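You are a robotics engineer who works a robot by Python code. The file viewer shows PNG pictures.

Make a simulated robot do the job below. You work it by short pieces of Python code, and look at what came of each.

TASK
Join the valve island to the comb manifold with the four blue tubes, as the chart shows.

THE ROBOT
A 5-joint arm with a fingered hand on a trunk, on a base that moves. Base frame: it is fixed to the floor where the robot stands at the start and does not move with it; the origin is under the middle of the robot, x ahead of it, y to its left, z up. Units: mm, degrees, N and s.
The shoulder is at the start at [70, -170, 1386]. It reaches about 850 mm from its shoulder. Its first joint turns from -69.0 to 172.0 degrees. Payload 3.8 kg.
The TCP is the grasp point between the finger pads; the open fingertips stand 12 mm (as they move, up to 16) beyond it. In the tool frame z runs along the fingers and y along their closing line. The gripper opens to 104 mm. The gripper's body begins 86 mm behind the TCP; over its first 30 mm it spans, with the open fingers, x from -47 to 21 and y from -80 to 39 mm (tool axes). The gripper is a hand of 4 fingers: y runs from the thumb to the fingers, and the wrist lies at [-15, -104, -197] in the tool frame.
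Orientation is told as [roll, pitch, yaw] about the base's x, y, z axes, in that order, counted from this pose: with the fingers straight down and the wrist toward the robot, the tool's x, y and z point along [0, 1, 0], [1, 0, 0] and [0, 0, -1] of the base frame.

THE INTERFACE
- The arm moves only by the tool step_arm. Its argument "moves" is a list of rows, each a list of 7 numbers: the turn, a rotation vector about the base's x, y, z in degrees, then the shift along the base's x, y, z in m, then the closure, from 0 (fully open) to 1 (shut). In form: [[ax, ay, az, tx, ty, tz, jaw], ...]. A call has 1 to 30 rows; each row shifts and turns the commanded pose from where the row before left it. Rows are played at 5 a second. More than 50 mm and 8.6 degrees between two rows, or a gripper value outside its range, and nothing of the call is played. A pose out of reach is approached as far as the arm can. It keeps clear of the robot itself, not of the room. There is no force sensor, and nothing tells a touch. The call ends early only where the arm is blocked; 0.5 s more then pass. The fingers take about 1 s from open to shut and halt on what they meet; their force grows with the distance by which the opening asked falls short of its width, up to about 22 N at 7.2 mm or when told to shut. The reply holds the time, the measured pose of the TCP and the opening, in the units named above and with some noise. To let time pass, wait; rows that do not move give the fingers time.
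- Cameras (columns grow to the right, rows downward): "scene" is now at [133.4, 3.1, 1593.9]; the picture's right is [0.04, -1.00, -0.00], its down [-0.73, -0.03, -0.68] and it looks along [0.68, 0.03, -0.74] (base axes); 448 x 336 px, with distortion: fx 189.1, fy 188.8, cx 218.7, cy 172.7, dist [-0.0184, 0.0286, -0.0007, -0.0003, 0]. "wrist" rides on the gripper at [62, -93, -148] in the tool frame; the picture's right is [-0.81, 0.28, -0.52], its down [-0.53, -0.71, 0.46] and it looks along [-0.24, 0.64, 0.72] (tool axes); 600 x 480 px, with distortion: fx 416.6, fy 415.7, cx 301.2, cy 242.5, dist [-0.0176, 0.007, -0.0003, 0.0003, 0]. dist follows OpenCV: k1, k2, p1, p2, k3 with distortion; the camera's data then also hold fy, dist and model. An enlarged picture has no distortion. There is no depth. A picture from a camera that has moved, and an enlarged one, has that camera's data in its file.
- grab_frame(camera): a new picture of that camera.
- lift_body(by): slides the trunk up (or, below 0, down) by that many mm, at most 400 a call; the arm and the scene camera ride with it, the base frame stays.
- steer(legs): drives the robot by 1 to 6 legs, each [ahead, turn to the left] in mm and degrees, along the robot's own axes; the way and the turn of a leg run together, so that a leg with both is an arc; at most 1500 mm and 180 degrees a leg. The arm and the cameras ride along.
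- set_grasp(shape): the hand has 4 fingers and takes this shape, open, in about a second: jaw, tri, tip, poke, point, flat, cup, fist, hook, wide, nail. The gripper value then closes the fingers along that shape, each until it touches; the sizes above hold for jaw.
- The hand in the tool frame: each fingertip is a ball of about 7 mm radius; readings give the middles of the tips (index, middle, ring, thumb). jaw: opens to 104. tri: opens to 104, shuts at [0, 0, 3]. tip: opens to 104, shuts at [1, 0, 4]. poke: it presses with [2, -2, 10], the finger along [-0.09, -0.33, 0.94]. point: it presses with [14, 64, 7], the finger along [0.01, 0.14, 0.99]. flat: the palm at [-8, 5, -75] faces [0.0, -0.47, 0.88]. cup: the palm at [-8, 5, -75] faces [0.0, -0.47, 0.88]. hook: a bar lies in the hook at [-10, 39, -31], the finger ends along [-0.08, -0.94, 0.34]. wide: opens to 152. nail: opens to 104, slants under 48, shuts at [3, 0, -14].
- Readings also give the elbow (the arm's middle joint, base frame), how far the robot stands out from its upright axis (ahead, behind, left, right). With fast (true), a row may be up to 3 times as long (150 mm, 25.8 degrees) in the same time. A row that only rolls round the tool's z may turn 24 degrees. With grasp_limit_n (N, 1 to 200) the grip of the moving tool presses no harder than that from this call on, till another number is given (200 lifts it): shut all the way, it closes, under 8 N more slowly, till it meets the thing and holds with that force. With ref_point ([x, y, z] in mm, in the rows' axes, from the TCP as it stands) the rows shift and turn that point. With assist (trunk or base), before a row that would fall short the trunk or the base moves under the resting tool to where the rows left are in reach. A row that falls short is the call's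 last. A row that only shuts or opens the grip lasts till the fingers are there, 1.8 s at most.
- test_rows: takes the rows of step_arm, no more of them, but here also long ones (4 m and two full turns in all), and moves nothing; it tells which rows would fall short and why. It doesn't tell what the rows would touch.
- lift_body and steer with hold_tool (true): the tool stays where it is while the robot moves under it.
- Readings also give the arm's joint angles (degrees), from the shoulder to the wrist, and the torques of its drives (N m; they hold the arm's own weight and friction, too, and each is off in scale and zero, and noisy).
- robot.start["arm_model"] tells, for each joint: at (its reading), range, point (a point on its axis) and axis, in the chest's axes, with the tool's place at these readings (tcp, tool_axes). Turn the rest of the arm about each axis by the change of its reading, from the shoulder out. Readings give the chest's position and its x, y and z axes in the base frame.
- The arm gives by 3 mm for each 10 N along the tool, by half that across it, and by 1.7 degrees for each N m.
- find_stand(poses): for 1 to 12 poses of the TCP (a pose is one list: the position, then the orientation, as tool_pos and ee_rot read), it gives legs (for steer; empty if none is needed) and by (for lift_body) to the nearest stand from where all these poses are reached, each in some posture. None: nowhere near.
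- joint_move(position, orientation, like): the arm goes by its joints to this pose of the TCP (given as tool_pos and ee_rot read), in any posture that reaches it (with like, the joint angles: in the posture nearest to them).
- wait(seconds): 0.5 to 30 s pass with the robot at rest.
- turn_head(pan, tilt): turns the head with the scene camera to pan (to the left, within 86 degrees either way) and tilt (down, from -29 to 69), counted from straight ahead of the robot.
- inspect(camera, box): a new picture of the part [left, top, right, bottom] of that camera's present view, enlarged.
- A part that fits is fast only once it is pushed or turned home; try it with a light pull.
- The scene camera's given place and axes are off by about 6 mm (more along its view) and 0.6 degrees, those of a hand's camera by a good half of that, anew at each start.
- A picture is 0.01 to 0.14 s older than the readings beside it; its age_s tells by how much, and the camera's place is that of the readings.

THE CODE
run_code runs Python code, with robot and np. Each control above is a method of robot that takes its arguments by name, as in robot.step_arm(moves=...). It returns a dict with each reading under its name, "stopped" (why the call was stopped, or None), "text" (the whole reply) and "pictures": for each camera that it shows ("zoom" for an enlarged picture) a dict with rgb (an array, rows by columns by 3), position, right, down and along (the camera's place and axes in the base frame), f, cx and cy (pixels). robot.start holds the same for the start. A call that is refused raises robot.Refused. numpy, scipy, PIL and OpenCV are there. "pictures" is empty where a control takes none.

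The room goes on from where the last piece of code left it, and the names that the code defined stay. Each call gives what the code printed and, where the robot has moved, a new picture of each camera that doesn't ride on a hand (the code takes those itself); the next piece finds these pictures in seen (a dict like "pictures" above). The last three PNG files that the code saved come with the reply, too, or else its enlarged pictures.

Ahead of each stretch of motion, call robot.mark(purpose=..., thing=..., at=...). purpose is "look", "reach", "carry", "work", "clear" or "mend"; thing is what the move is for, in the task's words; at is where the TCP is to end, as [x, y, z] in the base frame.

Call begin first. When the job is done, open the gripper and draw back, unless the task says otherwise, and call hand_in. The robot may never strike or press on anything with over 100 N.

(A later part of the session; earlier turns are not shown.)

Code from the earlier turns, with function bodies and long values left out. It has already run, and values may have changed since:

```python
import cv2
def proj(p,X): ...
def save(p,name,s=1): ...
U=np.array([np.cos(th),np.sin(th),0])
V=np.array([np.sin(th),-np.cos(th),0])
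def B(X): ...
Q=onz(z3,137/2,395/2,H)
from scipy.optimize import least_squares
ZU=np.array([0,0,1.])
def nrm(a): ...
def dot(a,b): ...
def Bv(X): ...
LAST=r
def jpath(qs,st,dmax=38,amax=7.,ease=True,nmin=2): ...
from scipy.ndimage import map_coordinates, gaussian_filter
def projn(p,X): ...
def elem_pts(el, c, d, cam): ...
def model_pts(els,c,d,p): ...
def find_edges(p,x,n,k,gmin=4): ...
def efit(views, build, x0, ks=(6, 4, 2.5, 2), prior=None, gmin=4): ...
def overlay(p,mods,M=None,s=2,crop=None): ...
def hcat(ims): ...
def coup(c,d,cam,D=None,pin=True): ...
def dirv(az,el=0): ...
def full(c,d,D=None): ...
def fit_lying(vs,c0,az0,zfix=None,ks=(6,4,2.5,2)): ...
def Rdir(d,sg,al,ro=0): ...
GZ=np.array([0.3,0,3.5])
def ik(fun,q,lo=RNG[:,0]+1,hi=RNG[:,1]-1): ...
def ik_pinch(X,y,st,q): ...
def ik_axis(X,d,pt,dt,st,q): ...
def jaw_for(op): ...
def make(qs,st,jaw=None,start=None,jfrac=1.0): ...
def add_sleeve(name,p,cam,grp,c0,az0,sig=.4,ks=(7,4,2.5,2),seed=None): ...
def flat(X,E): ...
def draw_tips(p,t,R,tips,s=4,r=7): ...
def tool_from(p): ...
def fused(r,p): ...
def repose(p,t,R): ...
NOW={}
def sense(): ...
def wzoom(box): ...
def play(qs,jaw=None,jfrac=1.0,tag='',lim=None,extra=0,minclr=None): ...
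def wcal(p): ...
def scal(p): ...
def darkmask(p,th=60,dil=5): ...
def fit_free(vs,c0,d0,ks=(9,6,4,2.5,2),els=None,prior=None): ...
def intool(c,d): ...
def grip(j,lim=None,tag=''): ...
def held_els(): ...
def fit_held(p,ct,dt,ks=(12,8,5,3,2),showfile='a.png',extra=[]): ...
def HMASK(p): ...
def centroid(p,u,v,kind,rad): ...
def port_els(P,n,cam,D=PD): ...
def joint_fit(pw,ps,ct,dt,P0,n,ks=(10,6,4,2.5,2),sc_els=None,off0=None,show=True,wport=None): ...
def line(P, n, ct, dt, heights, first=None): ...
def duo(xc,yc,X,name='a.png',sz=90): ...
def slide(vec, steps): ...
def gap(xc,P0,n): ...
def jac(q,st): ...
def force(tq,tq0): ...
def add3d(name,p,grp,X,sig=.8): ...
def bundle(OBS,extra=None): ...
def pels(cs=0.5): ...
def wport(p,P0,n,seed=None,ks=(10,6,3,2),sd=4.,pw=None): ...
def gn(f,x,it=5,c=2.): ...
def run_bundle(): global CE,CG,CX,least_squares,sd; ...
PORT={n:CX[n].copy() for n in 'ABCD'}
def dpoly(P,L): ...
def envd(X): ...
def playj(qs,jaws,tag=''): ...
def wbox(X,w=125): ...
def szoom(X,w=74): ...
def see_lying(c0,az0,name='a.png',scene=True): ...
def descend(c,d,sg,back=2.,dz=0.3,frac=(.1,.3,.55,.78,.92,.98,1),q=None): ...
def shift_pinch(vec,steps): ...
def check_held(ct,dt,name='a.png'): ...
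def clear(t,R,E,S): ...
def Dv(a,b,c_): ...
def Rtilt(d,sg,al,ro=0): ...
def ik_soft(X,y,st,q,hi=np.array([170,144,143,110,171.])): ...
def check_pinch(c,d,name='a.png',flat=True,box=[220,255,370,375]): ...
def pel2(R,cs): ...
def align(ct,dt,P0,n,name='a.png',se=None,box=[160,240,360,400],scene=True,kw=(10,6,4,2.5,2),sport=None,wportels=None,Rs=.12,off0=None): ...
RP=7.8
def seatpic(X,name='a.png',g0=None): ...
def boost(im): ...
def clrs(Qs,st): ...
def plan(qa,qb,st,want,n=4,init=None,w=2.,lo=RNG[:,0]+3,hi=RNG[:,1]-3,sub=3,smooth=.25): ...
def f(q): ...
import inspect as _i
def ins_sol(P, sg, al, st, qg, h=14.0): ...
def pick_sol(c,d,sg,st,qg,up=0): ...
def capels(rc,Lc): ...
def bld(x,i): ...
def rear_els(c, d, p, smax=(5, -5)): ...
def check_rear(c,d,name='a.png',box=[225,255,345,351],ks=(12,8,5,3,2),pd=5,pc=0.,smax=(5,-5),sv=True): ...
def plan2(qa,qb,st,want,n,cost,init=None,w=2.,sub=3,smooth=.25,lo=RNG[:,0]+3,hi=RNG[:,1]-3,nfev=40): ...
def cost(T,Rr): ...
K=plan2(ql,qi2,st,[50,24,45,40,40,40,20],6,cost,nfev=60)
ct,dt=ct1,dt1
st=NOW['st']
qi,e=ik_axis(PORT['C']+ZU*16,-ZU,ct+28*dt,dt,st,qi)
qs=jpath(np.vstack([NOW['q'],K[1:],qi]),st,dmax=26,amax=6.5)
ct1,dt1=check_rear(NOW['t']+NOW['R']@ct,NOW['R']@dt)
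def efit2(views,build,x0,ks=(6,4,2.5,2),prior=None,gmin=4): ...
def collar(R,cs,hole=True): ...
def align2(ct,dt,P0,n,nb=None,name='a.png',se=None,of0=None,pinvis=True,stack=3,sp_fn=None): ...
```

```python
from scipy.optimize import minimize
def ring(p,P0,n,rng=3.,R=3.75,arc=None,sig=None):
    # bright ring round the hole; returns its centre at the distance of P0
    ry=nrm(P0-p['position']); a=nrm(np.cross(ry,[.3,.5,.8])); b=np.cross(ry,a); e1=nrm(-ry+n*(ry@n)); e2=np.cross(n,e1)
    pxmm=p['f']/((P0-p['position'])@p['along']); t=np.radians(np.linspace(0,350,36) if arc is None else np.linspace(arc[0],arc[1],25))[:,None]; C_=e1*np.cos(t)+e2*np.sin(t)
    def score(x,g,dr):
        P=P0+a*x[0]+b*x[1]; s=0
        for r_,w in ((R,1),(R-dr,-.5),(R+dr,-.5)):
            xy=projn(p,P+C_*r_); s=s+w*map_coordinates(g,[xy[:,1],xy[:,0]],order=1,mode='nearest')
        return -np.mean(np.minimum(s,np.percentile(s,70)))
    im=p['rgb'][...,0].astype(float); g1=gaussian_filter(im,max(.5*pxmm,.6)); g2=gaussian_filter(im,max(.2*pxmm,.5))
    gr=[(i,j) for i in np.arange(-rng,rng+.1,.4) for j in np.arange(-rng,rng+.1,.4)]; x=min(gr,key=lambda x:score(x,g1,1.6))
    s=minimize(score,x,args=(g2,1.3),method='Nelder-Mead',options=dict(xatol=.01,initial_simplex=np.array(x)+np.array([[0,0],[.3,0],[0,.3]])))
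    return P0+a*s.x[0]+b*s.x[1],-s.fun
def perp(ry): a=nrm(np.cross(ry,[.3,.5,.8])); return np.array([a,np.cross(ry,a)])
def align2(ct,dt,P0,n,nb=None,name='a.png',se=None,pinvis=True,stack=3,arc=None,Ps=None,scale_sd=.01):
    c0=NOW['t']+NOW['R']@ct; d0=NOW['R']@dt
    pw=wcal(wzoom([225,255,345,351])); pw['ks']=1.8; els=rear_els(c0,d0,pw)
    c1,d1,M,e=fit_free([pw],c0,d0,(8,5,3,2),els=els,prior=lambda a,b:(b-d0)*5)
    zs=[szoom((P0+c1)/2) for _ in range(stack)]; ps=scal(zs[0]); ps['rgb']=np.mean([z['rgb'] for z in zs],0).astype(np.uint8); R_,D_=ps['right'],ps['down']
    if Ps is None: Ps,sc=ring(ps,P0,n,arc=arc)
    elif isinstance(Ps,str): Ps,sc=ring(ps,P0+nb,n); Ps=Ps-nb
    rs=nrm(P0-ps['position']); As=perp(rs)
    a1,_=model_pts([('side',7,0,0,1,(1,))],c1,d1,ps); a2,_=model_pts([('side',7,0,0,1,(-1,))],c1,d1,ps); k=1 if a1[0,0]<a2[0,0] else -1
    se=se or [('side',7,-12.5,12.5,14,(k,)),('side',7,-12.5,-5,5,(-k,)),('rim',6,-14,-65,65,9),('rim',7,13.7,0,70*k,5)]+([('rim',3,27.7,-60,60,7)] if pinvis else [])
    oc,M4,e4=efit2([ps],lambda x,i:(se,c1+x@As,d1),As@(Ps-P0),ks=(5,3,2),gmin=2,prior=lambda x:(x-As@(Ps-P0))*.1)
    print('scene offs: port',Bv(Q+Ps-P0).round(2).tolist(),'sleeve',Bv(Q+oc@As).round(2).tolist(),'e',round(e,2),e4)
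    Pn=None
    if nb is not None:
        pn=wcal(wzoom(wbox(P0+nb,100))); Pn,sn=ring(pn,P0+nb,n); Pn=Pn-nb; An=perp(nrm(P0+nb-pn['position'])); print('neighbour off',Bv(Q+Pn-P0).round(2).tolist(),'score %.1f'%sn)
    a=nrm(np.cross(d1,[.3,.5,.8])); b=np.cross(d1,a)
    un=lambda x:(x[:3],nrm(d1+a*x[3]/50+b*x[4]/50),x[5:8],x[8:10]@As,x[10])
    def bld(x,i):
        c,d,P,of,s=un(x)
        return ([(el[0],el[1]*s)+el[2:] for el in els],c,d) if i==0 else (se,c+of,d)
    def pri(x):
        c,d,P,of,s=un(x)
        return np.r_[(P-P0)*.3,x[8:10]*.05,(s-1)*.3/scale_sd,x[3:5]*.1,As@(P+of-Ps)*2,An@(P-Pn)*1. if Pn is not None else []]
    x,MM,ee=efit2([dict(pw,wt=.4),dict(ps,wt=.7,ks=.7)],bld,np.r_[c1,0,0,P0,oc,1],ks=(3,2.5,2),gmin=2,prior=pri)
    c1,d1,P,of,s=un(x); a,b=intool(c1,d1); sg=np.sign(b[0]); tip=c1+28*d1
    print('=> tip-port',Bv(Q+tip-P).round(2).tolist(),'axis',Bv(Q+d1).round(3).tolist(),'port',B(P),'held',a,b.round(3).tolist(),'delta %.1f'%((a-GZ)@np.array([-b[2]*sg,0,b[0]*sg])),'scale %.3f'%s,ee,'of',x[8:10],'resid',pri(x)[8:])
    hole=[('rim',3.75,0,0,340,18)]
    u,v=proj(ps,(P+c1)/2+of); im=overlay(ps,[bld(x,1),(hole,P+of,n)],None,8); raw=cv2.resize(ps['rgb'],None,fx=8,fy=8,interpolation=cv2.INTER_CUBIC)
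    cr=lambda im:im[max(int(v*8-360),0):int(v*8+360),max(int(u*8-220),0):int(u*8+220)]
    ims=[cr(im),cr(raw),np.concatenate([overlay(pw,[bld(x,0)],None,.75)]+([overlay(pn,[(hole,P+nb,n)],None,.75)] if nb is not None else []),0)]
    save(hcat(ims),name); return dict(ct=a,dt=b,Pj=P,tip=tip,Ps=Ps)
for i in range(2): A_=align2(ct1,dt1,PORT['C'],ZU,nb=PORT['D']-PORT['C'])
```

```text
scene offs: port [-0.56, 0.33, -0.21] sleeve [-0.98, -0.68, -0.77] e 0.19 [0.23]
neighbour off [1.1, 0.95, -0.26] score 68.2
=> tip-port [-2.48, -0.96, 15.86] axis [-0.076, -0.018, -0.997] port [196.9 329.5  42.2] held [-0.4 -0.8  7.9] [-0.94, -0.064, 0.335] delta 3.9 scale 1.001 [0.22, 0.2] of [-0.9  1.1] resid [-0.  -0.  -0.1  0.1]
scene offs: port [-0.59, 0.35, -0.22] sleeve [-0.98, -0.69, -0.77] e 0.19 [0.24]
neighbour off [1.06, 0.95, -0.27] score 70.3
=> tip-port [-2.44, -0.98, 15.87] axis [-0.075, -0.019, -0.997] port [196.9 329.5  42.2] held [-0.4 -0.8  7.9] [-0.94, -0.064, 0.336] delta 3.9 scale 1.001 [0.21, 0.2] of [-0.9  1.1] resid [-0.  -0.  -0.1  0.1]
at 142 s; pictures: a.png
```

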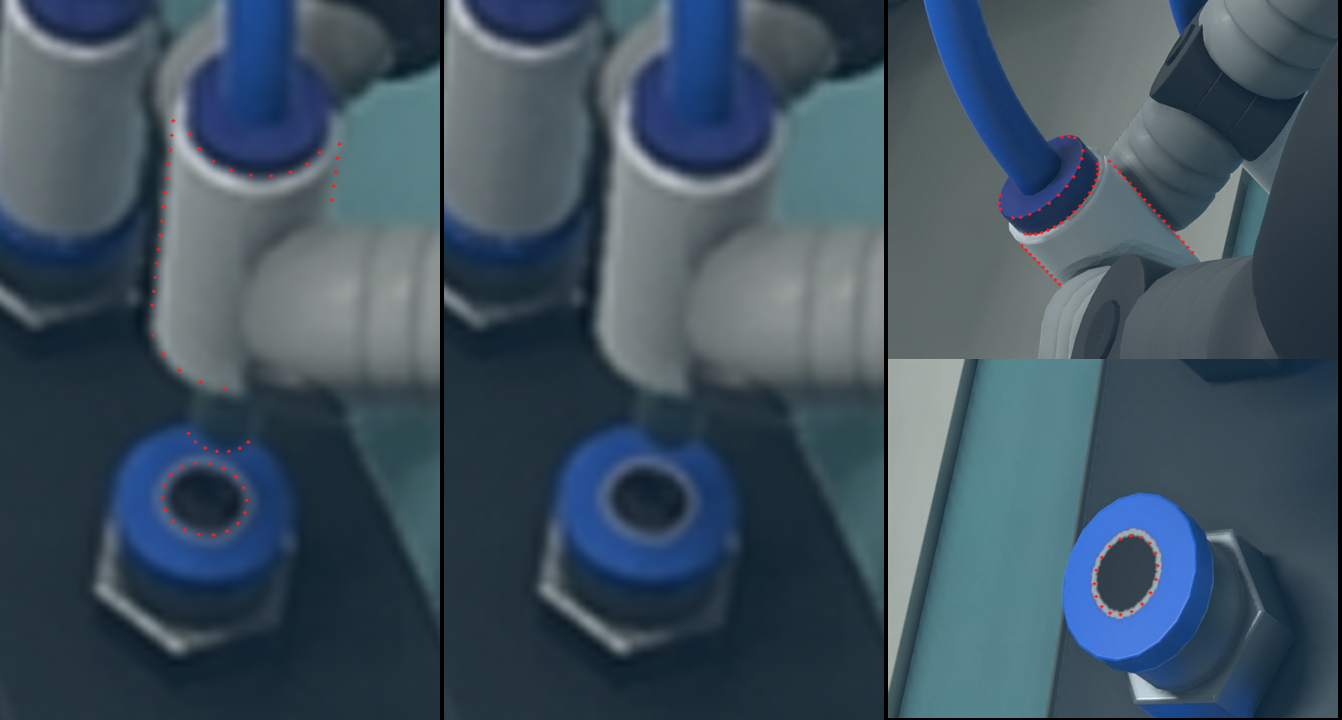

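```python
ct,dt=A_['ct'],A_['dt']; PC=A_['Pj']; PsC=A_['Ps']
r=play(line(PC,ZU,ct,dt,[12,7,3.8,2.4],first=2))
TQ0=np.array(LAST['joint torques'])
for i in range(2): A_=align2(ct,dt,PORT['C'],ZU,nb=PORT['D']-PORT['C'],Ps='nb',pinvis=False)
```

```text
rows 4 clear [ 65.1  49.6 137.  170.1  39.  533.7  27.5]
 t=143.1 stop None tcpB [196.6 335.7  74.9] open 7.2 q [-28.3  49.1  65.4  45.8 118.2] st [-323.3  110.7   27.3 1392.4] fk-err [-0.4 -0.8  1.8] 0.20
   off target (B) [ 0.4 -1.2 -0.5]
scene offs: port [-0.5, 0.35, -0.15] sleeve [-2.51, 1.59, -0.92] e 0.47 [0.34]
neighbour off [1.38, 0.49, 0.37] score 61.2
=> tip-port [0.18, -0.12, 1.32] axis [0.016, 0.015, -1.0] port [197.3 328.9  42.7] held [-0.9 -0.6  8. ] [-0.944, -0.042, 0.326] delta 3.8 scale 0.987 [0.4, 0.15] of [-0.5  1.8] resid [-0.   0.  -0.1  0. ]
scene offs: port [-0.52, 0.34, -0.16] sleeve [-2.61, 2.05, -0.84] e 0.19 [0.34]
neighbour off [1.38, 0.49, 0.37] score 62.0
=> tip-port [0.16, -0.05, 1.29] axis [0.014, 0.017, -1.0] port [197.3 328.9  42.6] held [-1.  -0.5  8.1] [-0.945, -0.044, 0.324] delta 3.9 scale 0.987 [0.38, 0.16] of [-0.5  1.8] resid [-0.   0.  -0.1  0. ]
at 143 s; pictures: scene, a.png
```

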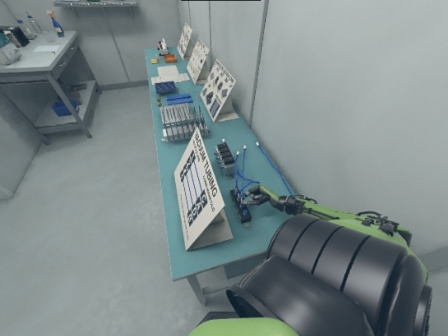

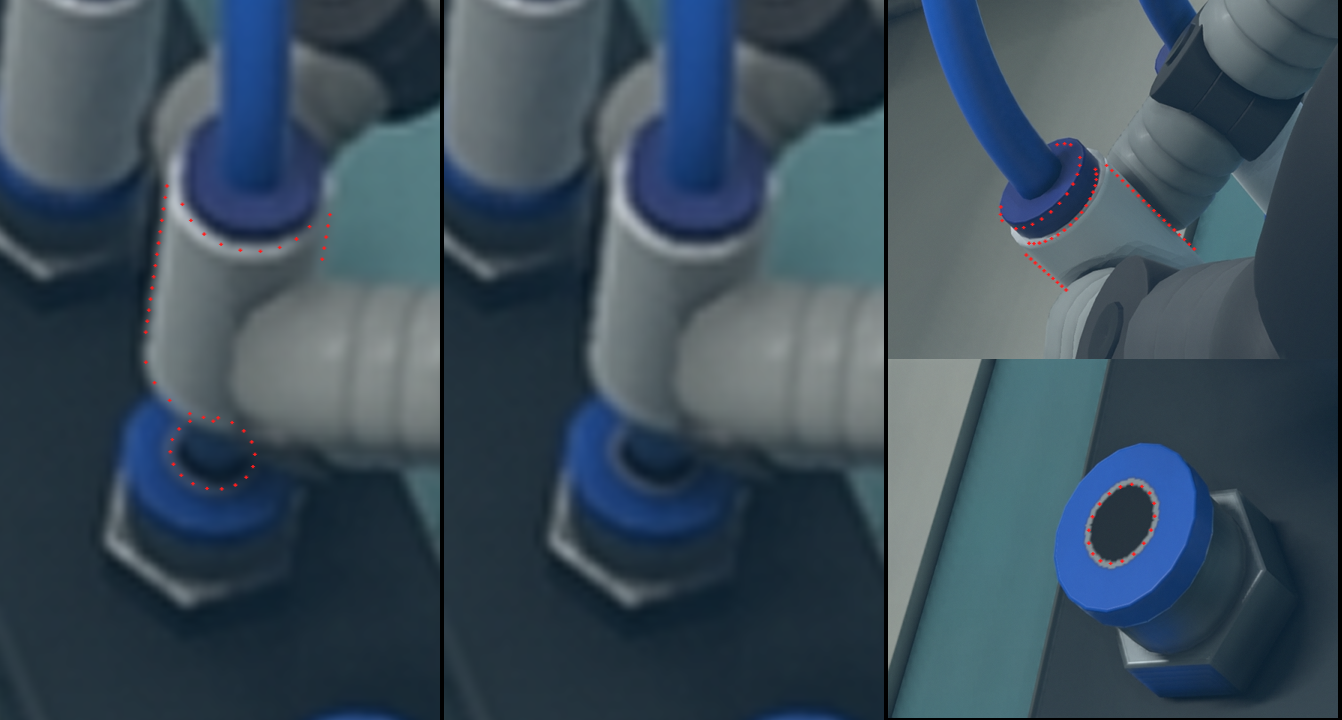

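```python
def rear_fit(c0,d0,pw,pd=5):
    els=rear_els(c0,d0,pw); best=None
    for s in (0,-1.2,1.2,-2.4,2.4):
        for ks in ((8,5,3,2),(4,3,2)):
            c1,d1,M,e=fit_free([pw],c0+d0*s,d0,ks,els=els,prior=lambda a,b:(b-d0)*pd)
            a,n=model_pts(els,c1,d1,pw); r=np.abs(dot(M[0][0]-a,n)); sc=np.mean(np.where(M[0][1],np.minimum(r,1.2),1.2))
            if best is None or sc<best[0]: best=(sc,c1,d1,M,e)
    return best[1:]+(els,)
src=_i.getsource(align2).replace("els=rear_els(c0,d0,pw)\n    c1,d1,M,e=fit_free([pw],c0,d0,(8,5,3,2),els=els,prior=lambda a,b:(b-d0)*5)","c1,d1,M,e,els=rear_fit(c0,d0,pw)").replace("ks=(3,2.5,2),gmin=2,prior=pri","ks=(2,2,1.5),gmin=2,prior=pri")
ALIGN2SRC=src; exec(src)
for i in range(2): A_=align2(ct,dt,PORT['C'],ZU,nb=PORT['D']-PORT['C'],Ps='nb',pinvis=False)
```

```text
scene offs: port [-0.52, 0.39, -0.14] sleeve [-2.53, 1.89, -0.84] e 0.18 [0.33]
neighbour off [1.38, 0.49, 0.37] score 64.2
=> tip-port [-0.03, 0.15, 1.06] axis [0.005, 0.026, -1.0] port [197.5 328.8  42.6] held [-1.2 -0.4  8.3] [-0.948, -0.051, 0.314] delta 4.1 scale 0.988 [0.23, 0.17] of [-0.3  1.9] resid [-0.   0.1 -0.1 -0. ]
scene offs: port [-0.5, 0.35, -0.15] sleeve [-2.57, 1.97, -0.84] e 0.19 [0.33]
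neighbour off [1.38, 0.49, 0.37] score 62.9
=> tip-port [-0.06, 0.19, 1.09] axis [0.005, 0.027, -1.0] port [197.5 328.8  42.5] held [-1.2 -0.4  8.3] [-0.948, -0.052, 0.314] delta 4.1 scale 0.987 [0.26, 0.17] of [-0.3  1.9] resid [-0.   0.1 -0.1 -0. ]
at 143 s; pictures: a.png
```

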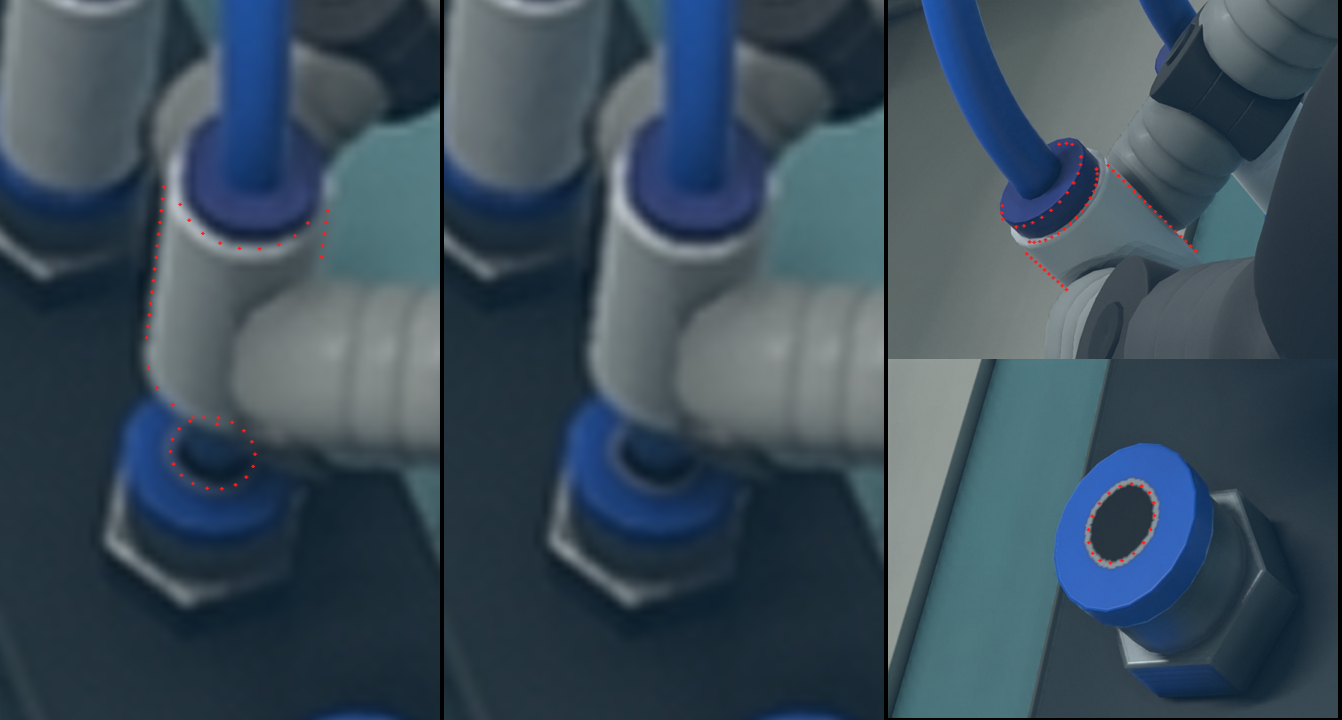

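```python
src=ALIGN2SRC.replace("a=nrm(np.cross(d1,[.3,.5,.8])); b=np.cross(d1,a)\n    un=lambda x:(x[:3],nrm(d1+a*x[3]/50+b*x[4]/50)","aa=nrm(np.cross(d1,[.3,.5,.8])); bb=np.cross(d1,aa); dd=d1.copy(); print('wrist alone',*[v.round(3).tolist() for v in intool(c1,d1)])\n    un=lambda x:(x[:3],nrm(dd+aa*x[3]/50+bb*x[4]/50)")
ALIGN2SRC=src; exec(src)
for i in range(1): A_=align2(ct,dt,PORT['C'],ZU,nb=PORT['D']-PORT['C'],Ps='nb',pinvis=True)
print(LAST['fingertips'])
```

```text
scene offs: port [-0.5, 0.35, -0.15] sleeve [-2.82, 1.98, -0.98] e 0.19 [0.5]
neighbour off [1.38, 0.49, 0.37] score 67.4
wrist alone [-2.267, 0.92, 10.637] [-0.954, -0.067, 0.293]
=> tip-port [-0.21, 0.21, 0.96] axis [0.002, 0.028, -1.0] port [197.5 328.9  42.7] held [-1.2 -0.5  8.2] [-0.949, -0.054, 0.312] delta 4.0 scale 0.987 [0.26, 0.27] of [-0.5  1.9] resid [-0.   0.1 -0.  -0.1]
[[0.7, 10.0, 5.3], [-8.5, -3.5, -55.6], [-25.7, -5.3, -63.8], [0.4, -13.7, 2.9]]
at 143 s; pictures: a.png
```

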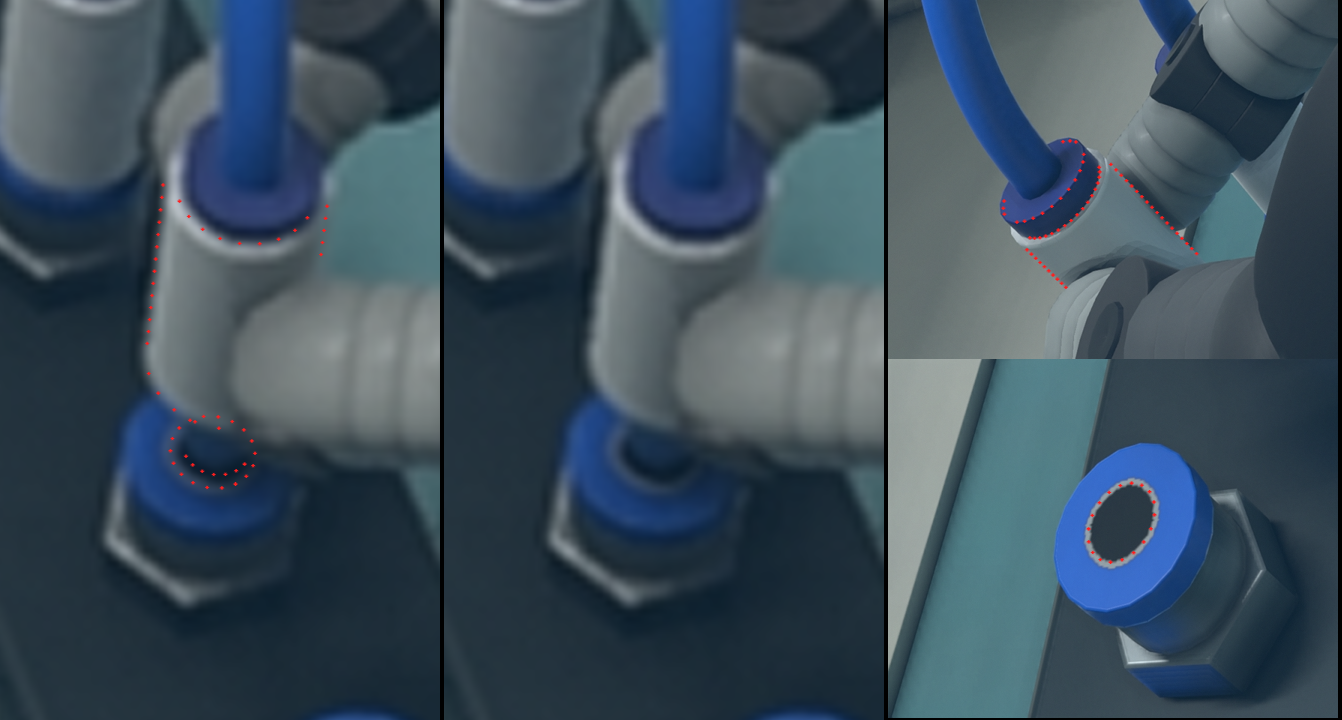

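```python
robot.mark(purpose='work',thing='press blue tube (third) into comb port C',at=[float(x) for x in NOW['t']-ZU*16])
ct=(ct+A_['ct'])/2; dt=nrm(dt+A_['dt']); t_0=NOW['t'].copy()
r=play(slide(-ZU*7.5,[.2,.45,.75,1])); print('force',force(LAST['joint torques'],TQ0),'moved',Bv(Q+NOW['t']-t_0),LAST['fingertips'][::3])
A2=align2(ct,dt,PORT['C'],ZU,nb=PORT['D']-PORT['C'],Ps='nb',pinvis=False)
```

```text
rows 4 clear [ 57.7  57.8 133.1 171.2  33.2 535.4  32.7]
 t=144.4 stop None tcpB [195.3 336.3  67.6] open 7.1 q [-27.5  47.8  64.3  45.7 117.5] st [-323.9  109.1   27.3 1390.2] fk-err [-0.4  1.4  0.2] 0.10
   off target (B) [-0.2  0.  -0.7]
force [0.4 0.8 3.4] moved [-0.7  0.  -7.8] [[0.7, 10.0, 5.3], [0.7, -12.7, 2.5]]
scene offs: port [-0.48, 0.42, -0.12] sleeve [-1.43, 1.56, -0.32] e 0.23 [0.23]
neighbour off [0.7, 0.59, -0.08] score 60.6
wrist alone [-0.667, 0.195, 9.118] [-0.948, -0.051, 0.314]
=> tip-port [0.28, -0.15, -4.47] axis [0.028, 0.003, -1.0] port [196.7 328.9  42.1] held [ 0.2 -0.8  7.3] [-0.941, -0.034, 0.336] delta 3.6 scale 0.990 [0.31, 0.11] of [-0.1  0.9] resid [ 0.  -0.  -0.1  0.1]
at 144 s; pictures: scene, a.png
```

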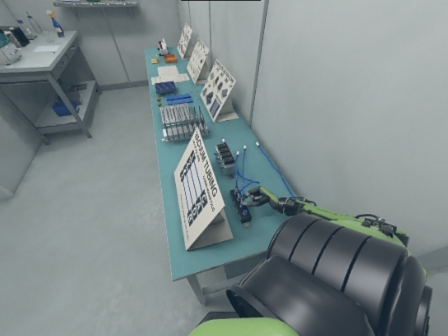

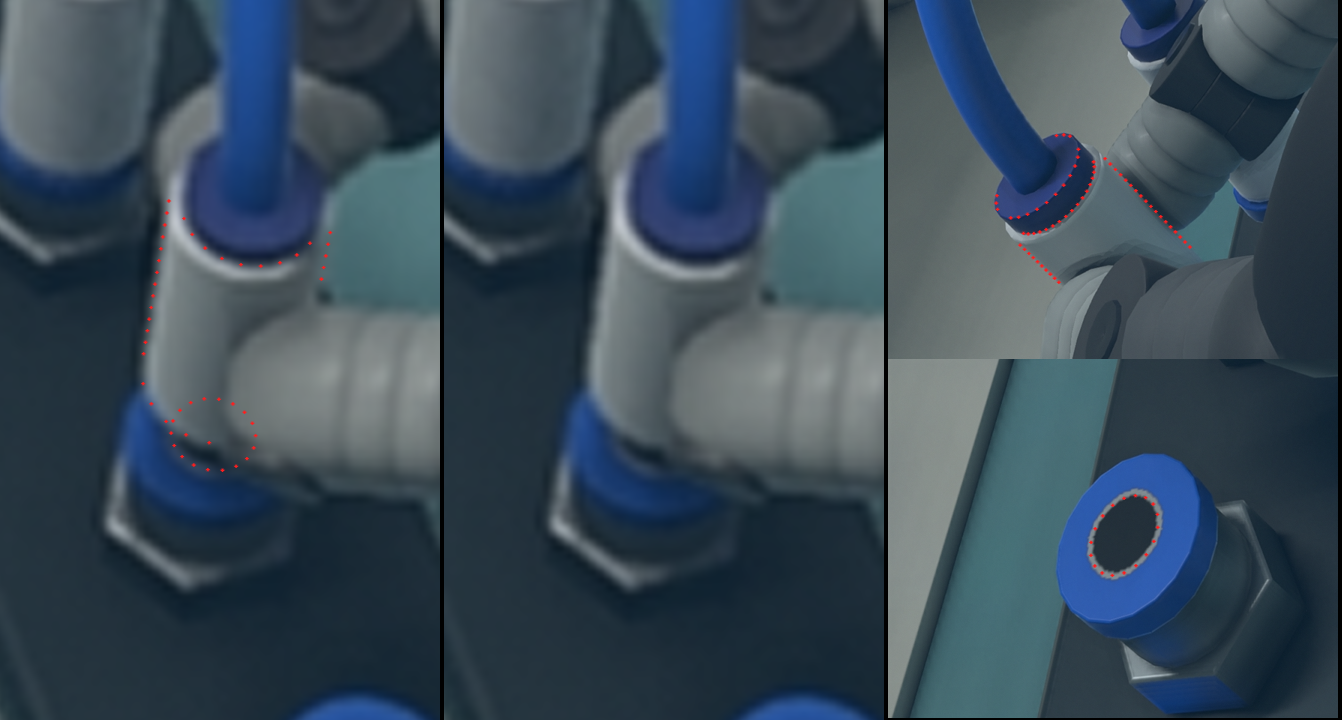

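```python
ct,dt=A2['ct'],A2['dt']
r=play(slide(-ZU*3.5+U*.4,[.5,1])); F=force(LAST['joint torques'],TQ0); print('force',F,LAST['fingertips'][::3])
A2=align2(ct,dt,PORT['C'],ZU,nb=PORT['D']-PORT['C'],Ps='nb',pinvis=False)
```

```text
rows 2 clear [ 53.3  63.8 131.5 172.2  30.7 536.5  35.4]
 t=145.1 stop None tcpB [197.4 335.8  64.4] open 8.1 q [-27.2  47.2  63.9  45.4 117.2] st [-323.7  109.2   27.3 1390.1] fk-err [-1.7 -0.2 -0.5] 0.07
   off target (B) [ 0.4 -0.8  0.5]
force [-0.3  1.6  3.6] [[1.0, 9.4, 3.4], [1.2, -12.4, 2.3]]
scene offs: port [-0.49, 0.39, -0.13] sleeve [-1.59, 1.21, -0.52] e 0.22 [0.18]
neighbour off [0.9, 0.55, 0.1] score 64.6
wrist alone [-0.279, 0.051, 8.468] [-0.954, -0.068, 0.293]
=> tip-port [0.33, -0.17, -7.34] axis [0.005, 0.025, -1.0] port [196.8 328.9  42.3] held [ 0.5 -0.8  7. ] [-0.948, -0.053, 0.313] delta 3.4 scale 0.992 [0.31, 0.11] of [-0.2  1.1] resid [ 0.  -0.1 -0.1  0.1]
at 145 s; pictures: scene, a.png
```

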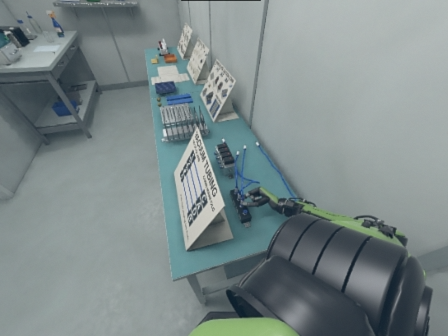

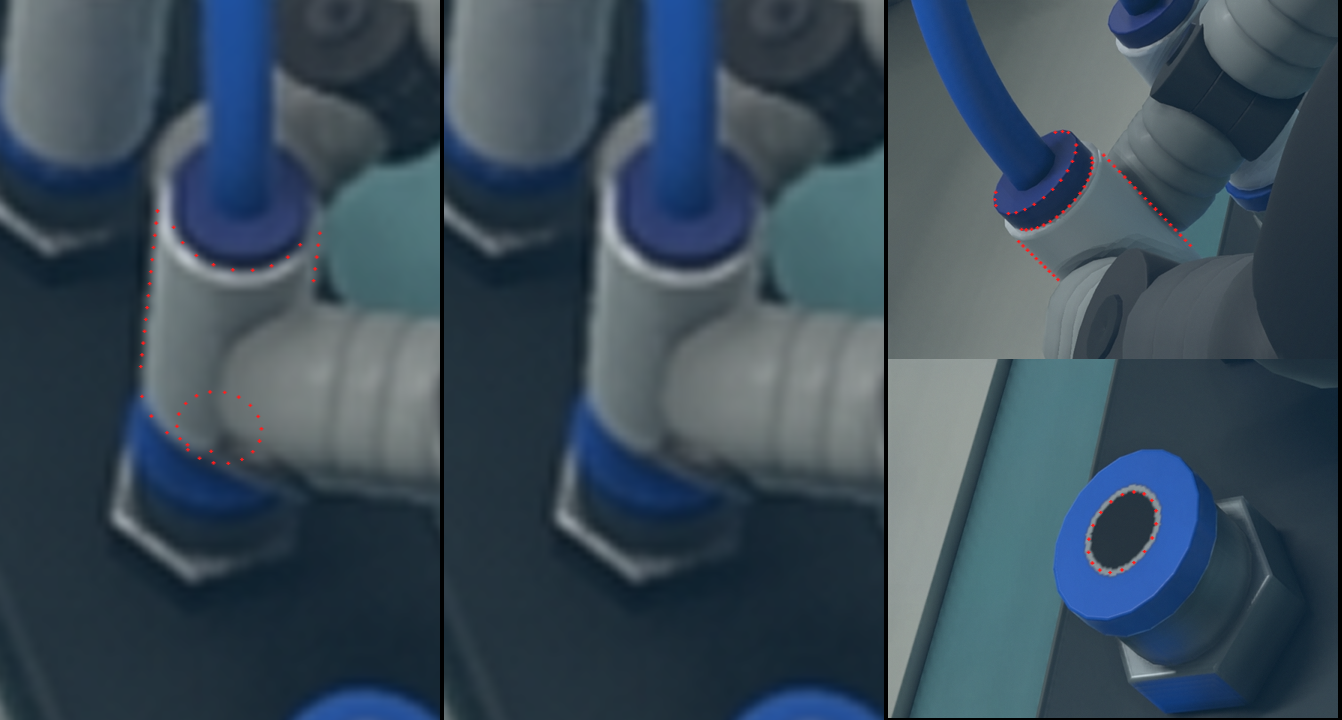

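```python
ct,dt=A2['ct'],A2['dt']; cw=NOW['t']+NOW['R']@ct
def fwd(): hz=NOW['R'][:,2]; d_=NOW['R']@dt; return nrm(hz-d_*(hz@d_))
qs=slide(fwd()*3.7+ZU*2.,[.05,.6,1,1]); j=jaw_for(15)
r=playj(list(qs),[j,j,j,j]); r=grip(1.0,200)
ct,dt=check_rear(cw,-ZU,pd=30); TQ1=np.array(LAST['joint torques']); print(force(TQ1,TQ0))
```

```text
rows 4 clear [ 53.9  63.9 128.3 170.9  28.5 534.9  30.8]
 t=146.8 stop None tcpB [197.1 331.8  65.5] open 17.1 q [-27.3  47.2  64.8  44.6 117.2] st [-323.4  109.4   27.3 1390.1] fk-err [-0.4  0.2 -0.6] 0.07
   off target (B) [-0.2  0.3 -1.2]
 t=147.9 stop None tcpB [196.7 331.9  65.3] open 11.0 q [-27.3  47.2  64.8  44.6 117.2] st [-323.6  109.5   27.3 1390.1] fk-err [-0.2  0.3 -0.4] 0.17
[[1.0, 10.0, 3.0], [-7.9, -3.0, -51.2], [-24.8, -5.7, -59.8], [0.1, -12.4, 2.3]]
sleeve in tool [-1.9  2.4  7.3] [-0.942, -0.084, 0.326] e 0.39 n 56 delta 2.87 along 3.1 world [200.4 325.8  61.2] [-0.026, 0.006, -1.0] tips [[1.0, 10.0, 3.0], [0.1, -12.4, 2.3]] mid [ 0.6 -1.2  2.6]
[-0.3  0.3 -1.2]
at 148 s; pictures: scene, a.png
```

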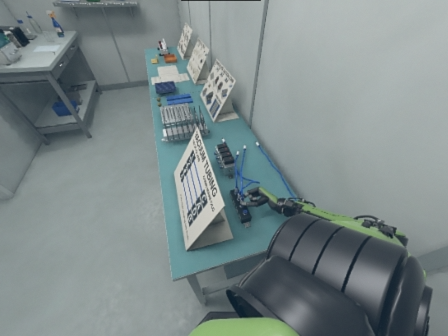

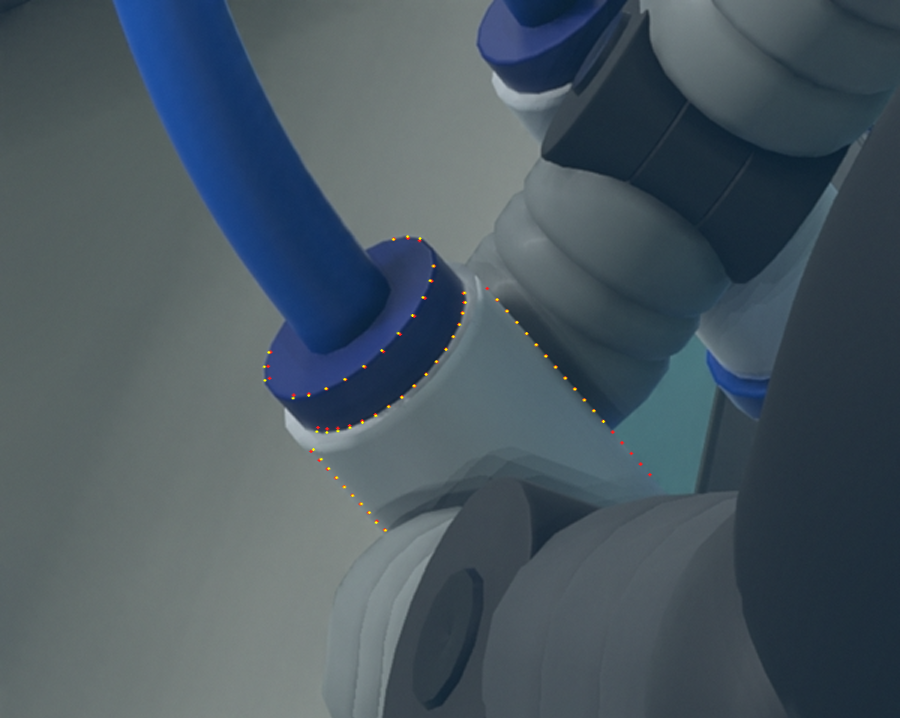

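```python
ct,dt=intool(np.r_[A2['Pj'][:2],cw[2]],-ZU); print(ct,dt); t_0=NOW['t'].copy()
r=play(slide(-ZU*14,[.15,.35,.55,.75,.9,1])); print('force',force(LAST['joint torques'],TQ0),'moved',Bv(Q+NOW['t']-t_0),LAST['fingertips'][::3])
def seat2(P,name='a.png',n=ZU):
    z=szoom(P+n*10); ps=scal(z); u,v=proj(ps,P+n*10); raw=cv2.resize(z['rgb'],None,fx=6,fy=6,interpolation=cv2.INTER_CUBIC)[max(int(v*6-400),0):int(v*6+250),max(int(u*6-300),0):int(u*6+220)]
    save(hcat([raw,wzoom([205,225,385,369])['rgb']]),name)
seat2(PORT['C'])
```

```text
[-1.4 -0.6  3.3] [-0.9 -0.1  0.3]
rows 6 clear [ 40.2  65.5 122.6 171.7  20.5 535.7  31.6]
 t=149.5 stop None tcpB [197.4 331.4  57.4] open 10.1 q [-26.1  45.8  63.2  44.9 116.4] st [-325.7  110.5   27.3 1387.7] fk-err [-0.2 -1.9 -1.2] 0.11
   off target (B) [-0.   0.4  5.8]
force [-1.1  7.7 19.4] moved [ 0.   0.4 -8.4] [[2.0, 11.9, 4.6], [7.4, -11.2, 2.5]]
at 150 s; pictures: scene, a.png
```

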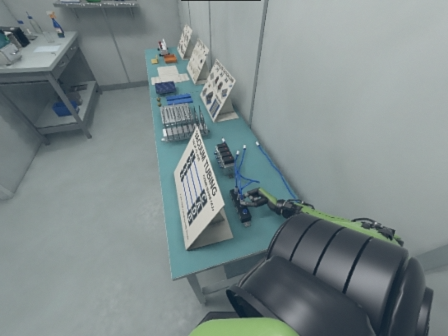

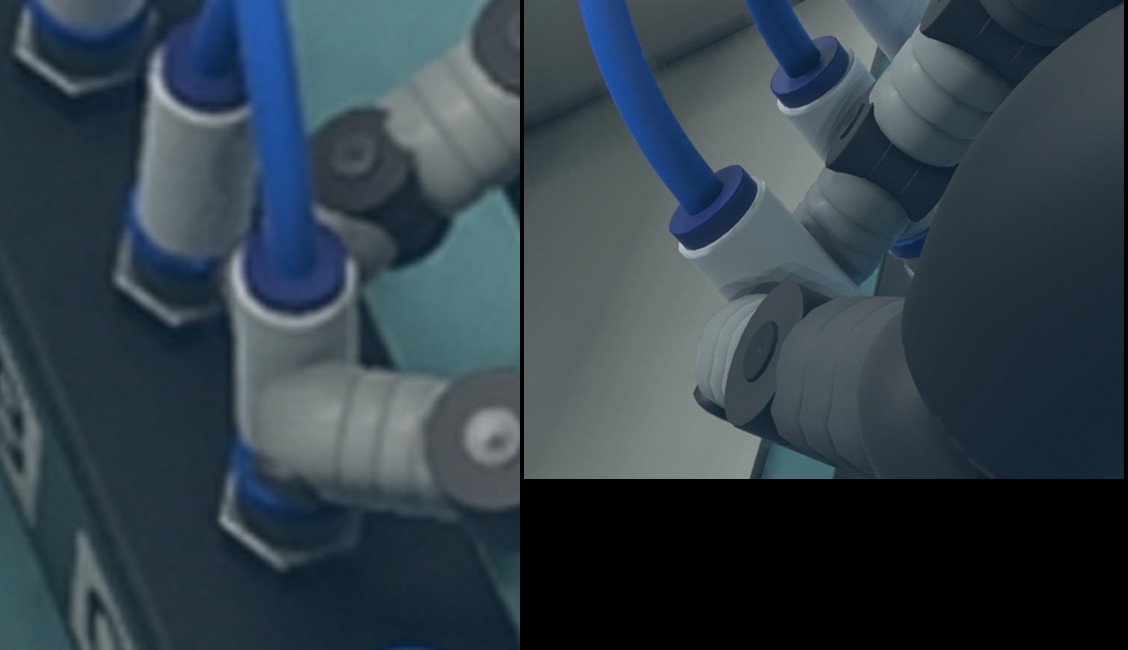

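```python
def sleeve_both(c0,d0,name='a.png',se=None,smax=(5,-5),box=None,port=None):
    pw=wcal(wzoom(box or wbox(c0-d0*6,120))); pw['ks']=1.8
    els=rear_els(c0,d0,pw,smax); best=None
    for s in (0,-1.5,1.5,-3,3,-4.5,4.5):
        for ks in ((14,8,5,3,2),(5,3,2)):
            c1,d1,M,e=fit_free([pw],c0+d0*s,d0,ks,els=els,prior=lambda a,b:(b-d0)*5)
            a,n=model_pts(els,c1,d1,pw); r=np.abs(dot(M[0][0]-a,n)); sc=np.mean(np.where(M[0][1],np.minimum(r,1.2),1.2))
            if best is None or sc<best[0]: best=(sc,c1,d1)
    sc,c1,d1=best; print('wrist alone',B(c1),Bv(Q+d1).round(3).tolist(),round(sc,2))
    zs=[szoom(c0) for _ in range(3)]; ps=scal(zs[0]); ps['rgb']=np.mean([z['rgb'] for z in zs],0).astype(np.uint8); As=perp(nrm(c0-ps['position']))
    of=np.zeros(3) if port is None else ring(ps,port,ZU)[0]-port
    se=se or [('side',7,-12.5,-2,10),('rim',6,-14,-65,65,9)]
    oc,M4,e4=efit2([ps],lambda x,i:(se,c1+x@As,d1),As@of,ks=(6,4,3,2),gmin=2,prior=lambda x:(x-As@of)*.05)
    aa,bb=perp(d1); dd=d1.copy(); un=lambda x:(x[:3],nrm(dd+aa*x[3]/50+bb*x[4]/50),x[5:7]@As,x[7])
    def bld(x,i):
        c,d,o,s=un(x); return ([(el[0],el[1]*s)+el[2:] for el in els],c,d) if i==0 else (se,c+o,d)
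    x,MM,ee=efit2([dict(pw,wt=.4),dict(ps,wt=.7,ks=.7)],bld,np.r_[c1,0,0,oc,1],ks=(2,2,1.5),gmin=2,prior=lambda x:np.r_[(x[5:7]-As@of)*1.,(x[7]-1)*15,x[3:5]*.1])
    c,d,o,s=un(x); print('joint',B(c),Bv(Q+d).round(3).tolist(),'front face',B(c+14*d),'scale %.3f'%s,ee)
    u,v=proj(ps,c+o); save(hcat([overlay(pw,[bld(x,0)],None,1.2),overlay(ps,[bld(x,1)],None,8)[max(int(v*8-300),0):int(v*8+300),max(int(u*8-220),0):int(u*8+220)]]),name); return c,d
cS,dS=sleeve_both(PORT['C']+ZU*16,-ZU,port=PORT['D']); print(B(PORT['C']))
```

```text
wrist alone [199.4 326.9  61.4] [-0.075, 0.058, -0.996] 0.48
joint [199.4 327.   61.4] [-0.073, 0.057, -0.996] front face [198.4 327.8  47.5] scale 0.998 [0.28, 0.18]
[196.1 328.3  42.2]
at 150 s; pictures: a.png
```

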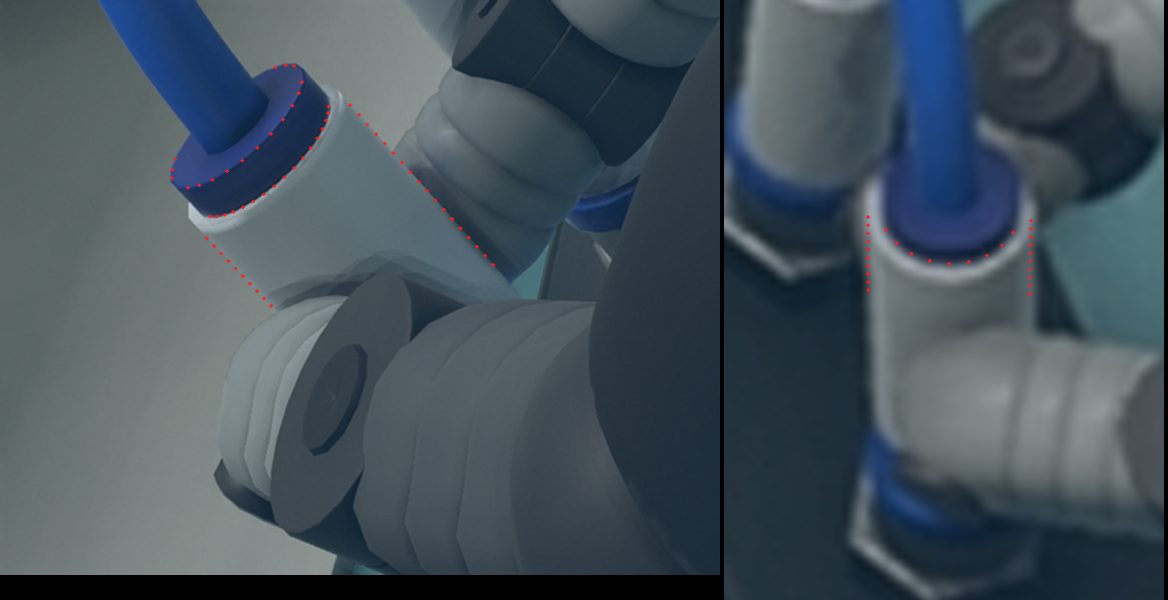

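```python
print(robot.test_rows(moves=[[0,0,0,0,0,0,1]])['text']); print(LAST['text'])
```

```text
every row is in reach
fingertips at the last pose, as now bent (base frame): [[716.0, -45.0, 914.0], [722.0, -109.0, 925.0], [725.0, -121.0, 911.0], [695.0, -52.0, 918.0]]
time: 149.5
tool_pos: [706.3, -52.3, 917.4]
ee_rot: [70.7, -3.9, 18.7]
opening: 10.1
shape: tip
fingertips: [[2.0, 11.9, 4.6], [-8.1, -2.7, -59.8], [-25.4, -3.6, -65.8], [7.4, -11.2, 2.5]]
joint angles: [-26.1, 45.8, 0.0, 63.2, 0.0, 44.9, 116.4]
joint torques: [-1.99, 6.45, 0.78, -0.65, 0.22, -1.76, -0.87]
elbow: [483.7, -346.5, 1162.1]
joints allow a turn about the tool's z of: [20.0, 0.0]
trunk travel left (down, up): [-843.0, 97.0]
robot x, y, heading: [140.0, -109.8, 56.2]
stands out: [382.0, 272.0, 309.0, 581.0]
chest position: [141.6, -111.7, 1387.7]
chest axes: [[0.5565, 0.8308, 0.0021], [-0.8308, 0.5565, -0.001], [-0.002, -0.0012, 1.0]]
head pan, tilt: [-44.0, 48.0]
at 150 s; pictures: scene
```

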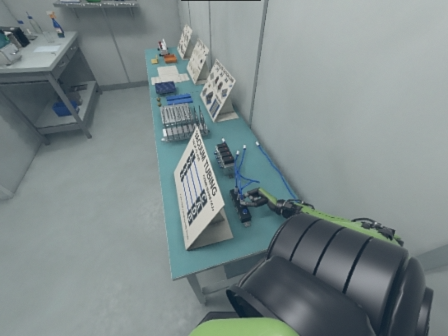

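```python
t_1=NOW['t'].copy()
r=play(slide(-U*3.5+V*3.5,[.35,.7,1]),extra=1); print('force',force(LAST['joint torques'],TQ0),'moved',Bv(Q+NOW['t']-t_1),LAST['fingertips'][::3])
cS,dS=sleeve_both(PORT['C']+ZU*16,-ZU,port=PORT['D'])
```

```text
rows 4 clear [ 45.7  67.9 126.4 173.6  25.  537.8  34.1]
 t=150.4 stop None tcpB [196.6 333.7  56.2] open 9.7 q [-26.3  45.8  62.7  45.6 116.3] st [-324.5  109.8   27.3 1388.7] fk-err [-1.1 -1.5 -0.2] 0.10
   off target (B) [ 2.4 -1.4 -0.5]
force [ 2.   2.7 12.8] moved [-1.   2.1 -0.7] [[2.0, 11.9, 4.6], [6.4, -11.1, 1.9]]
wrist alone [198.7 328.7  60.7] [-0.047, 0.01, -0.999] 0.43
joint [198.9 328.5  60.6] [-0.045, 0.009, -0.999] front face [198.3 328.6  46.6] scale 1.001 [0.27, 0.28]
at 150 s; pictures: scene, a.png
```

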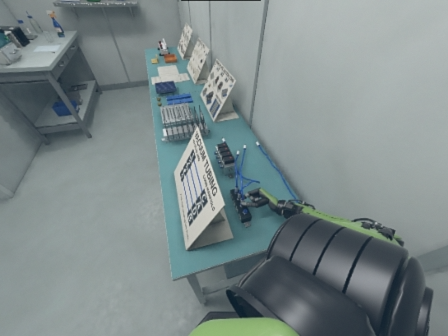

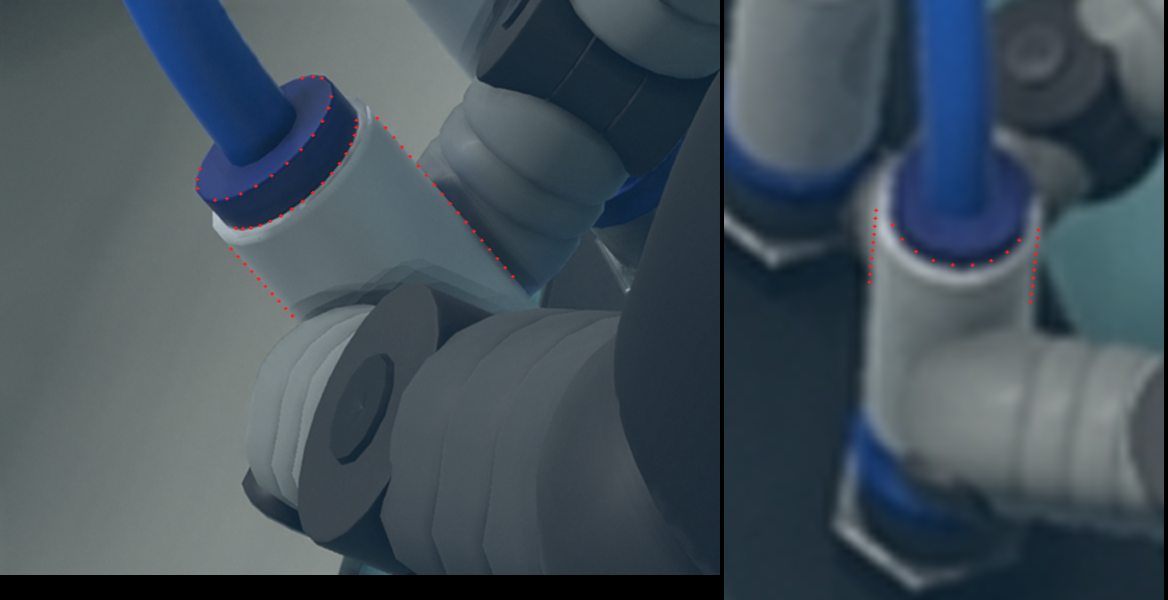

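```python
t_1=NOW['t'].copy()
r=play(slide(-ZU*5.5-U*.7+V*1.6,[.3,.6,.85,1]),extra=1); print('force',force(LAST['joint torques'],TQ0),'moved',Bv(Q+NOW['t']-t_1),LAST['fingertips'][::3])
cS,dS=sleeve_both(cS-ZU*2,dS,port=PORT['D'])
```

```text
rows 5 clear [ 39.8  70.8 126.4 174.   22.8 538.3  35.6]
 t=151.5 stop None tcpB [195.1 335.   51.5] open 9.2 q [-25.9  45.1  61.8  46.  115.8] st [-323.3  108.7   27.3 1388.7] fk-err [-0.5  0.5  0.5] 0.07
   off target (B) [ 0.4 -1.5  0.8]
force [ 3.2  2.8 13.9] moved [-0.5  0.1 -4.5] [[1.7, 10.7, 3.3], [6.4, -9.8, 2.0]]
wrist alone [201.3 326.6  54.5] [-0.015, -0.036, -0.999] 0.59
joint [198.4 329.   56.3] [-0.019, -0.029, -0.999] front face [198.2 328.6  42.3] scale 0.978 [0.35, 0.27]
at 152 s; pictures: scene, a.png
```

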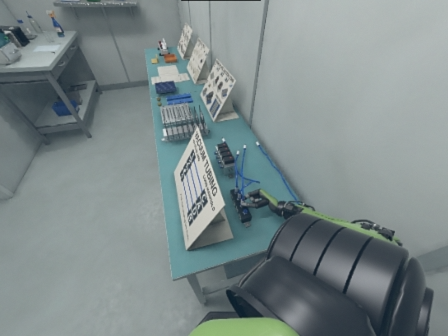

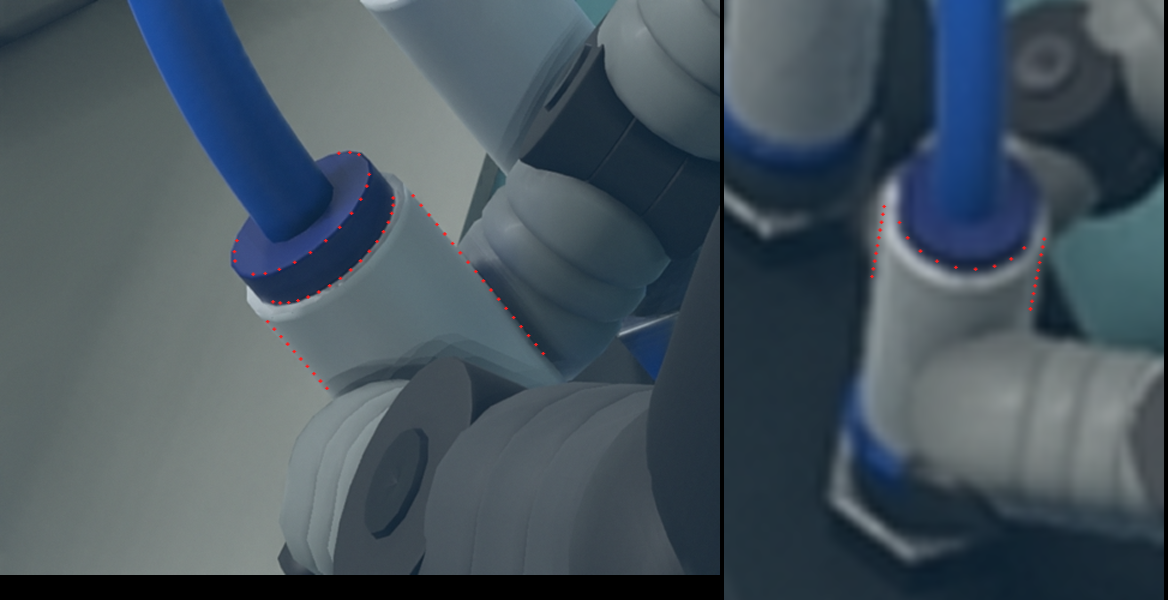

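```python
t_1=NOW['t'].copy(); c_b=cS.copy()
r=play(slide(-ZU*2.5+U*.4,[.5,1]),extra=1); print('force',force(LAST['joint torques'],TQ0),'moved',Bv(Q+NOW['t']-t_1),LAST['fingertips'][::3])
cS,dS=sleeve_both(cS,dS,port=PORT['D'])
```

```text
rows 3 clear [ 38.3  74.6 124.4 174.5  20.7 538.8  35.6]
 t=152.2 stop None tcpB [194.7 334.4  50.6] open 9.2 q [-25.4  44.6  61.1  46.2 115.6] st [-325.   109.2   27.3 1388.6] fk-err [-0.2 -1.  -0.9] 0.30
   off target (B) [-0.9  0.6  0.7]
force [ 1.1  3.  15.5] moved [-0.7  0.6 -1.6] [[1.7, 10.7, 3.3], [8.4, -9.9, 1.5]]
wrist alone [196.8 329.7  56.9] [-0.038, -0.019, -0.999] 0.44
joint [197.8 329.   56.4] [-0.029, -0.021, -0.999] front face [197.4 328.7  42.4] scale 0.997 [0.26, 0.16]
at 152 s; pictures: scene, a.png
```

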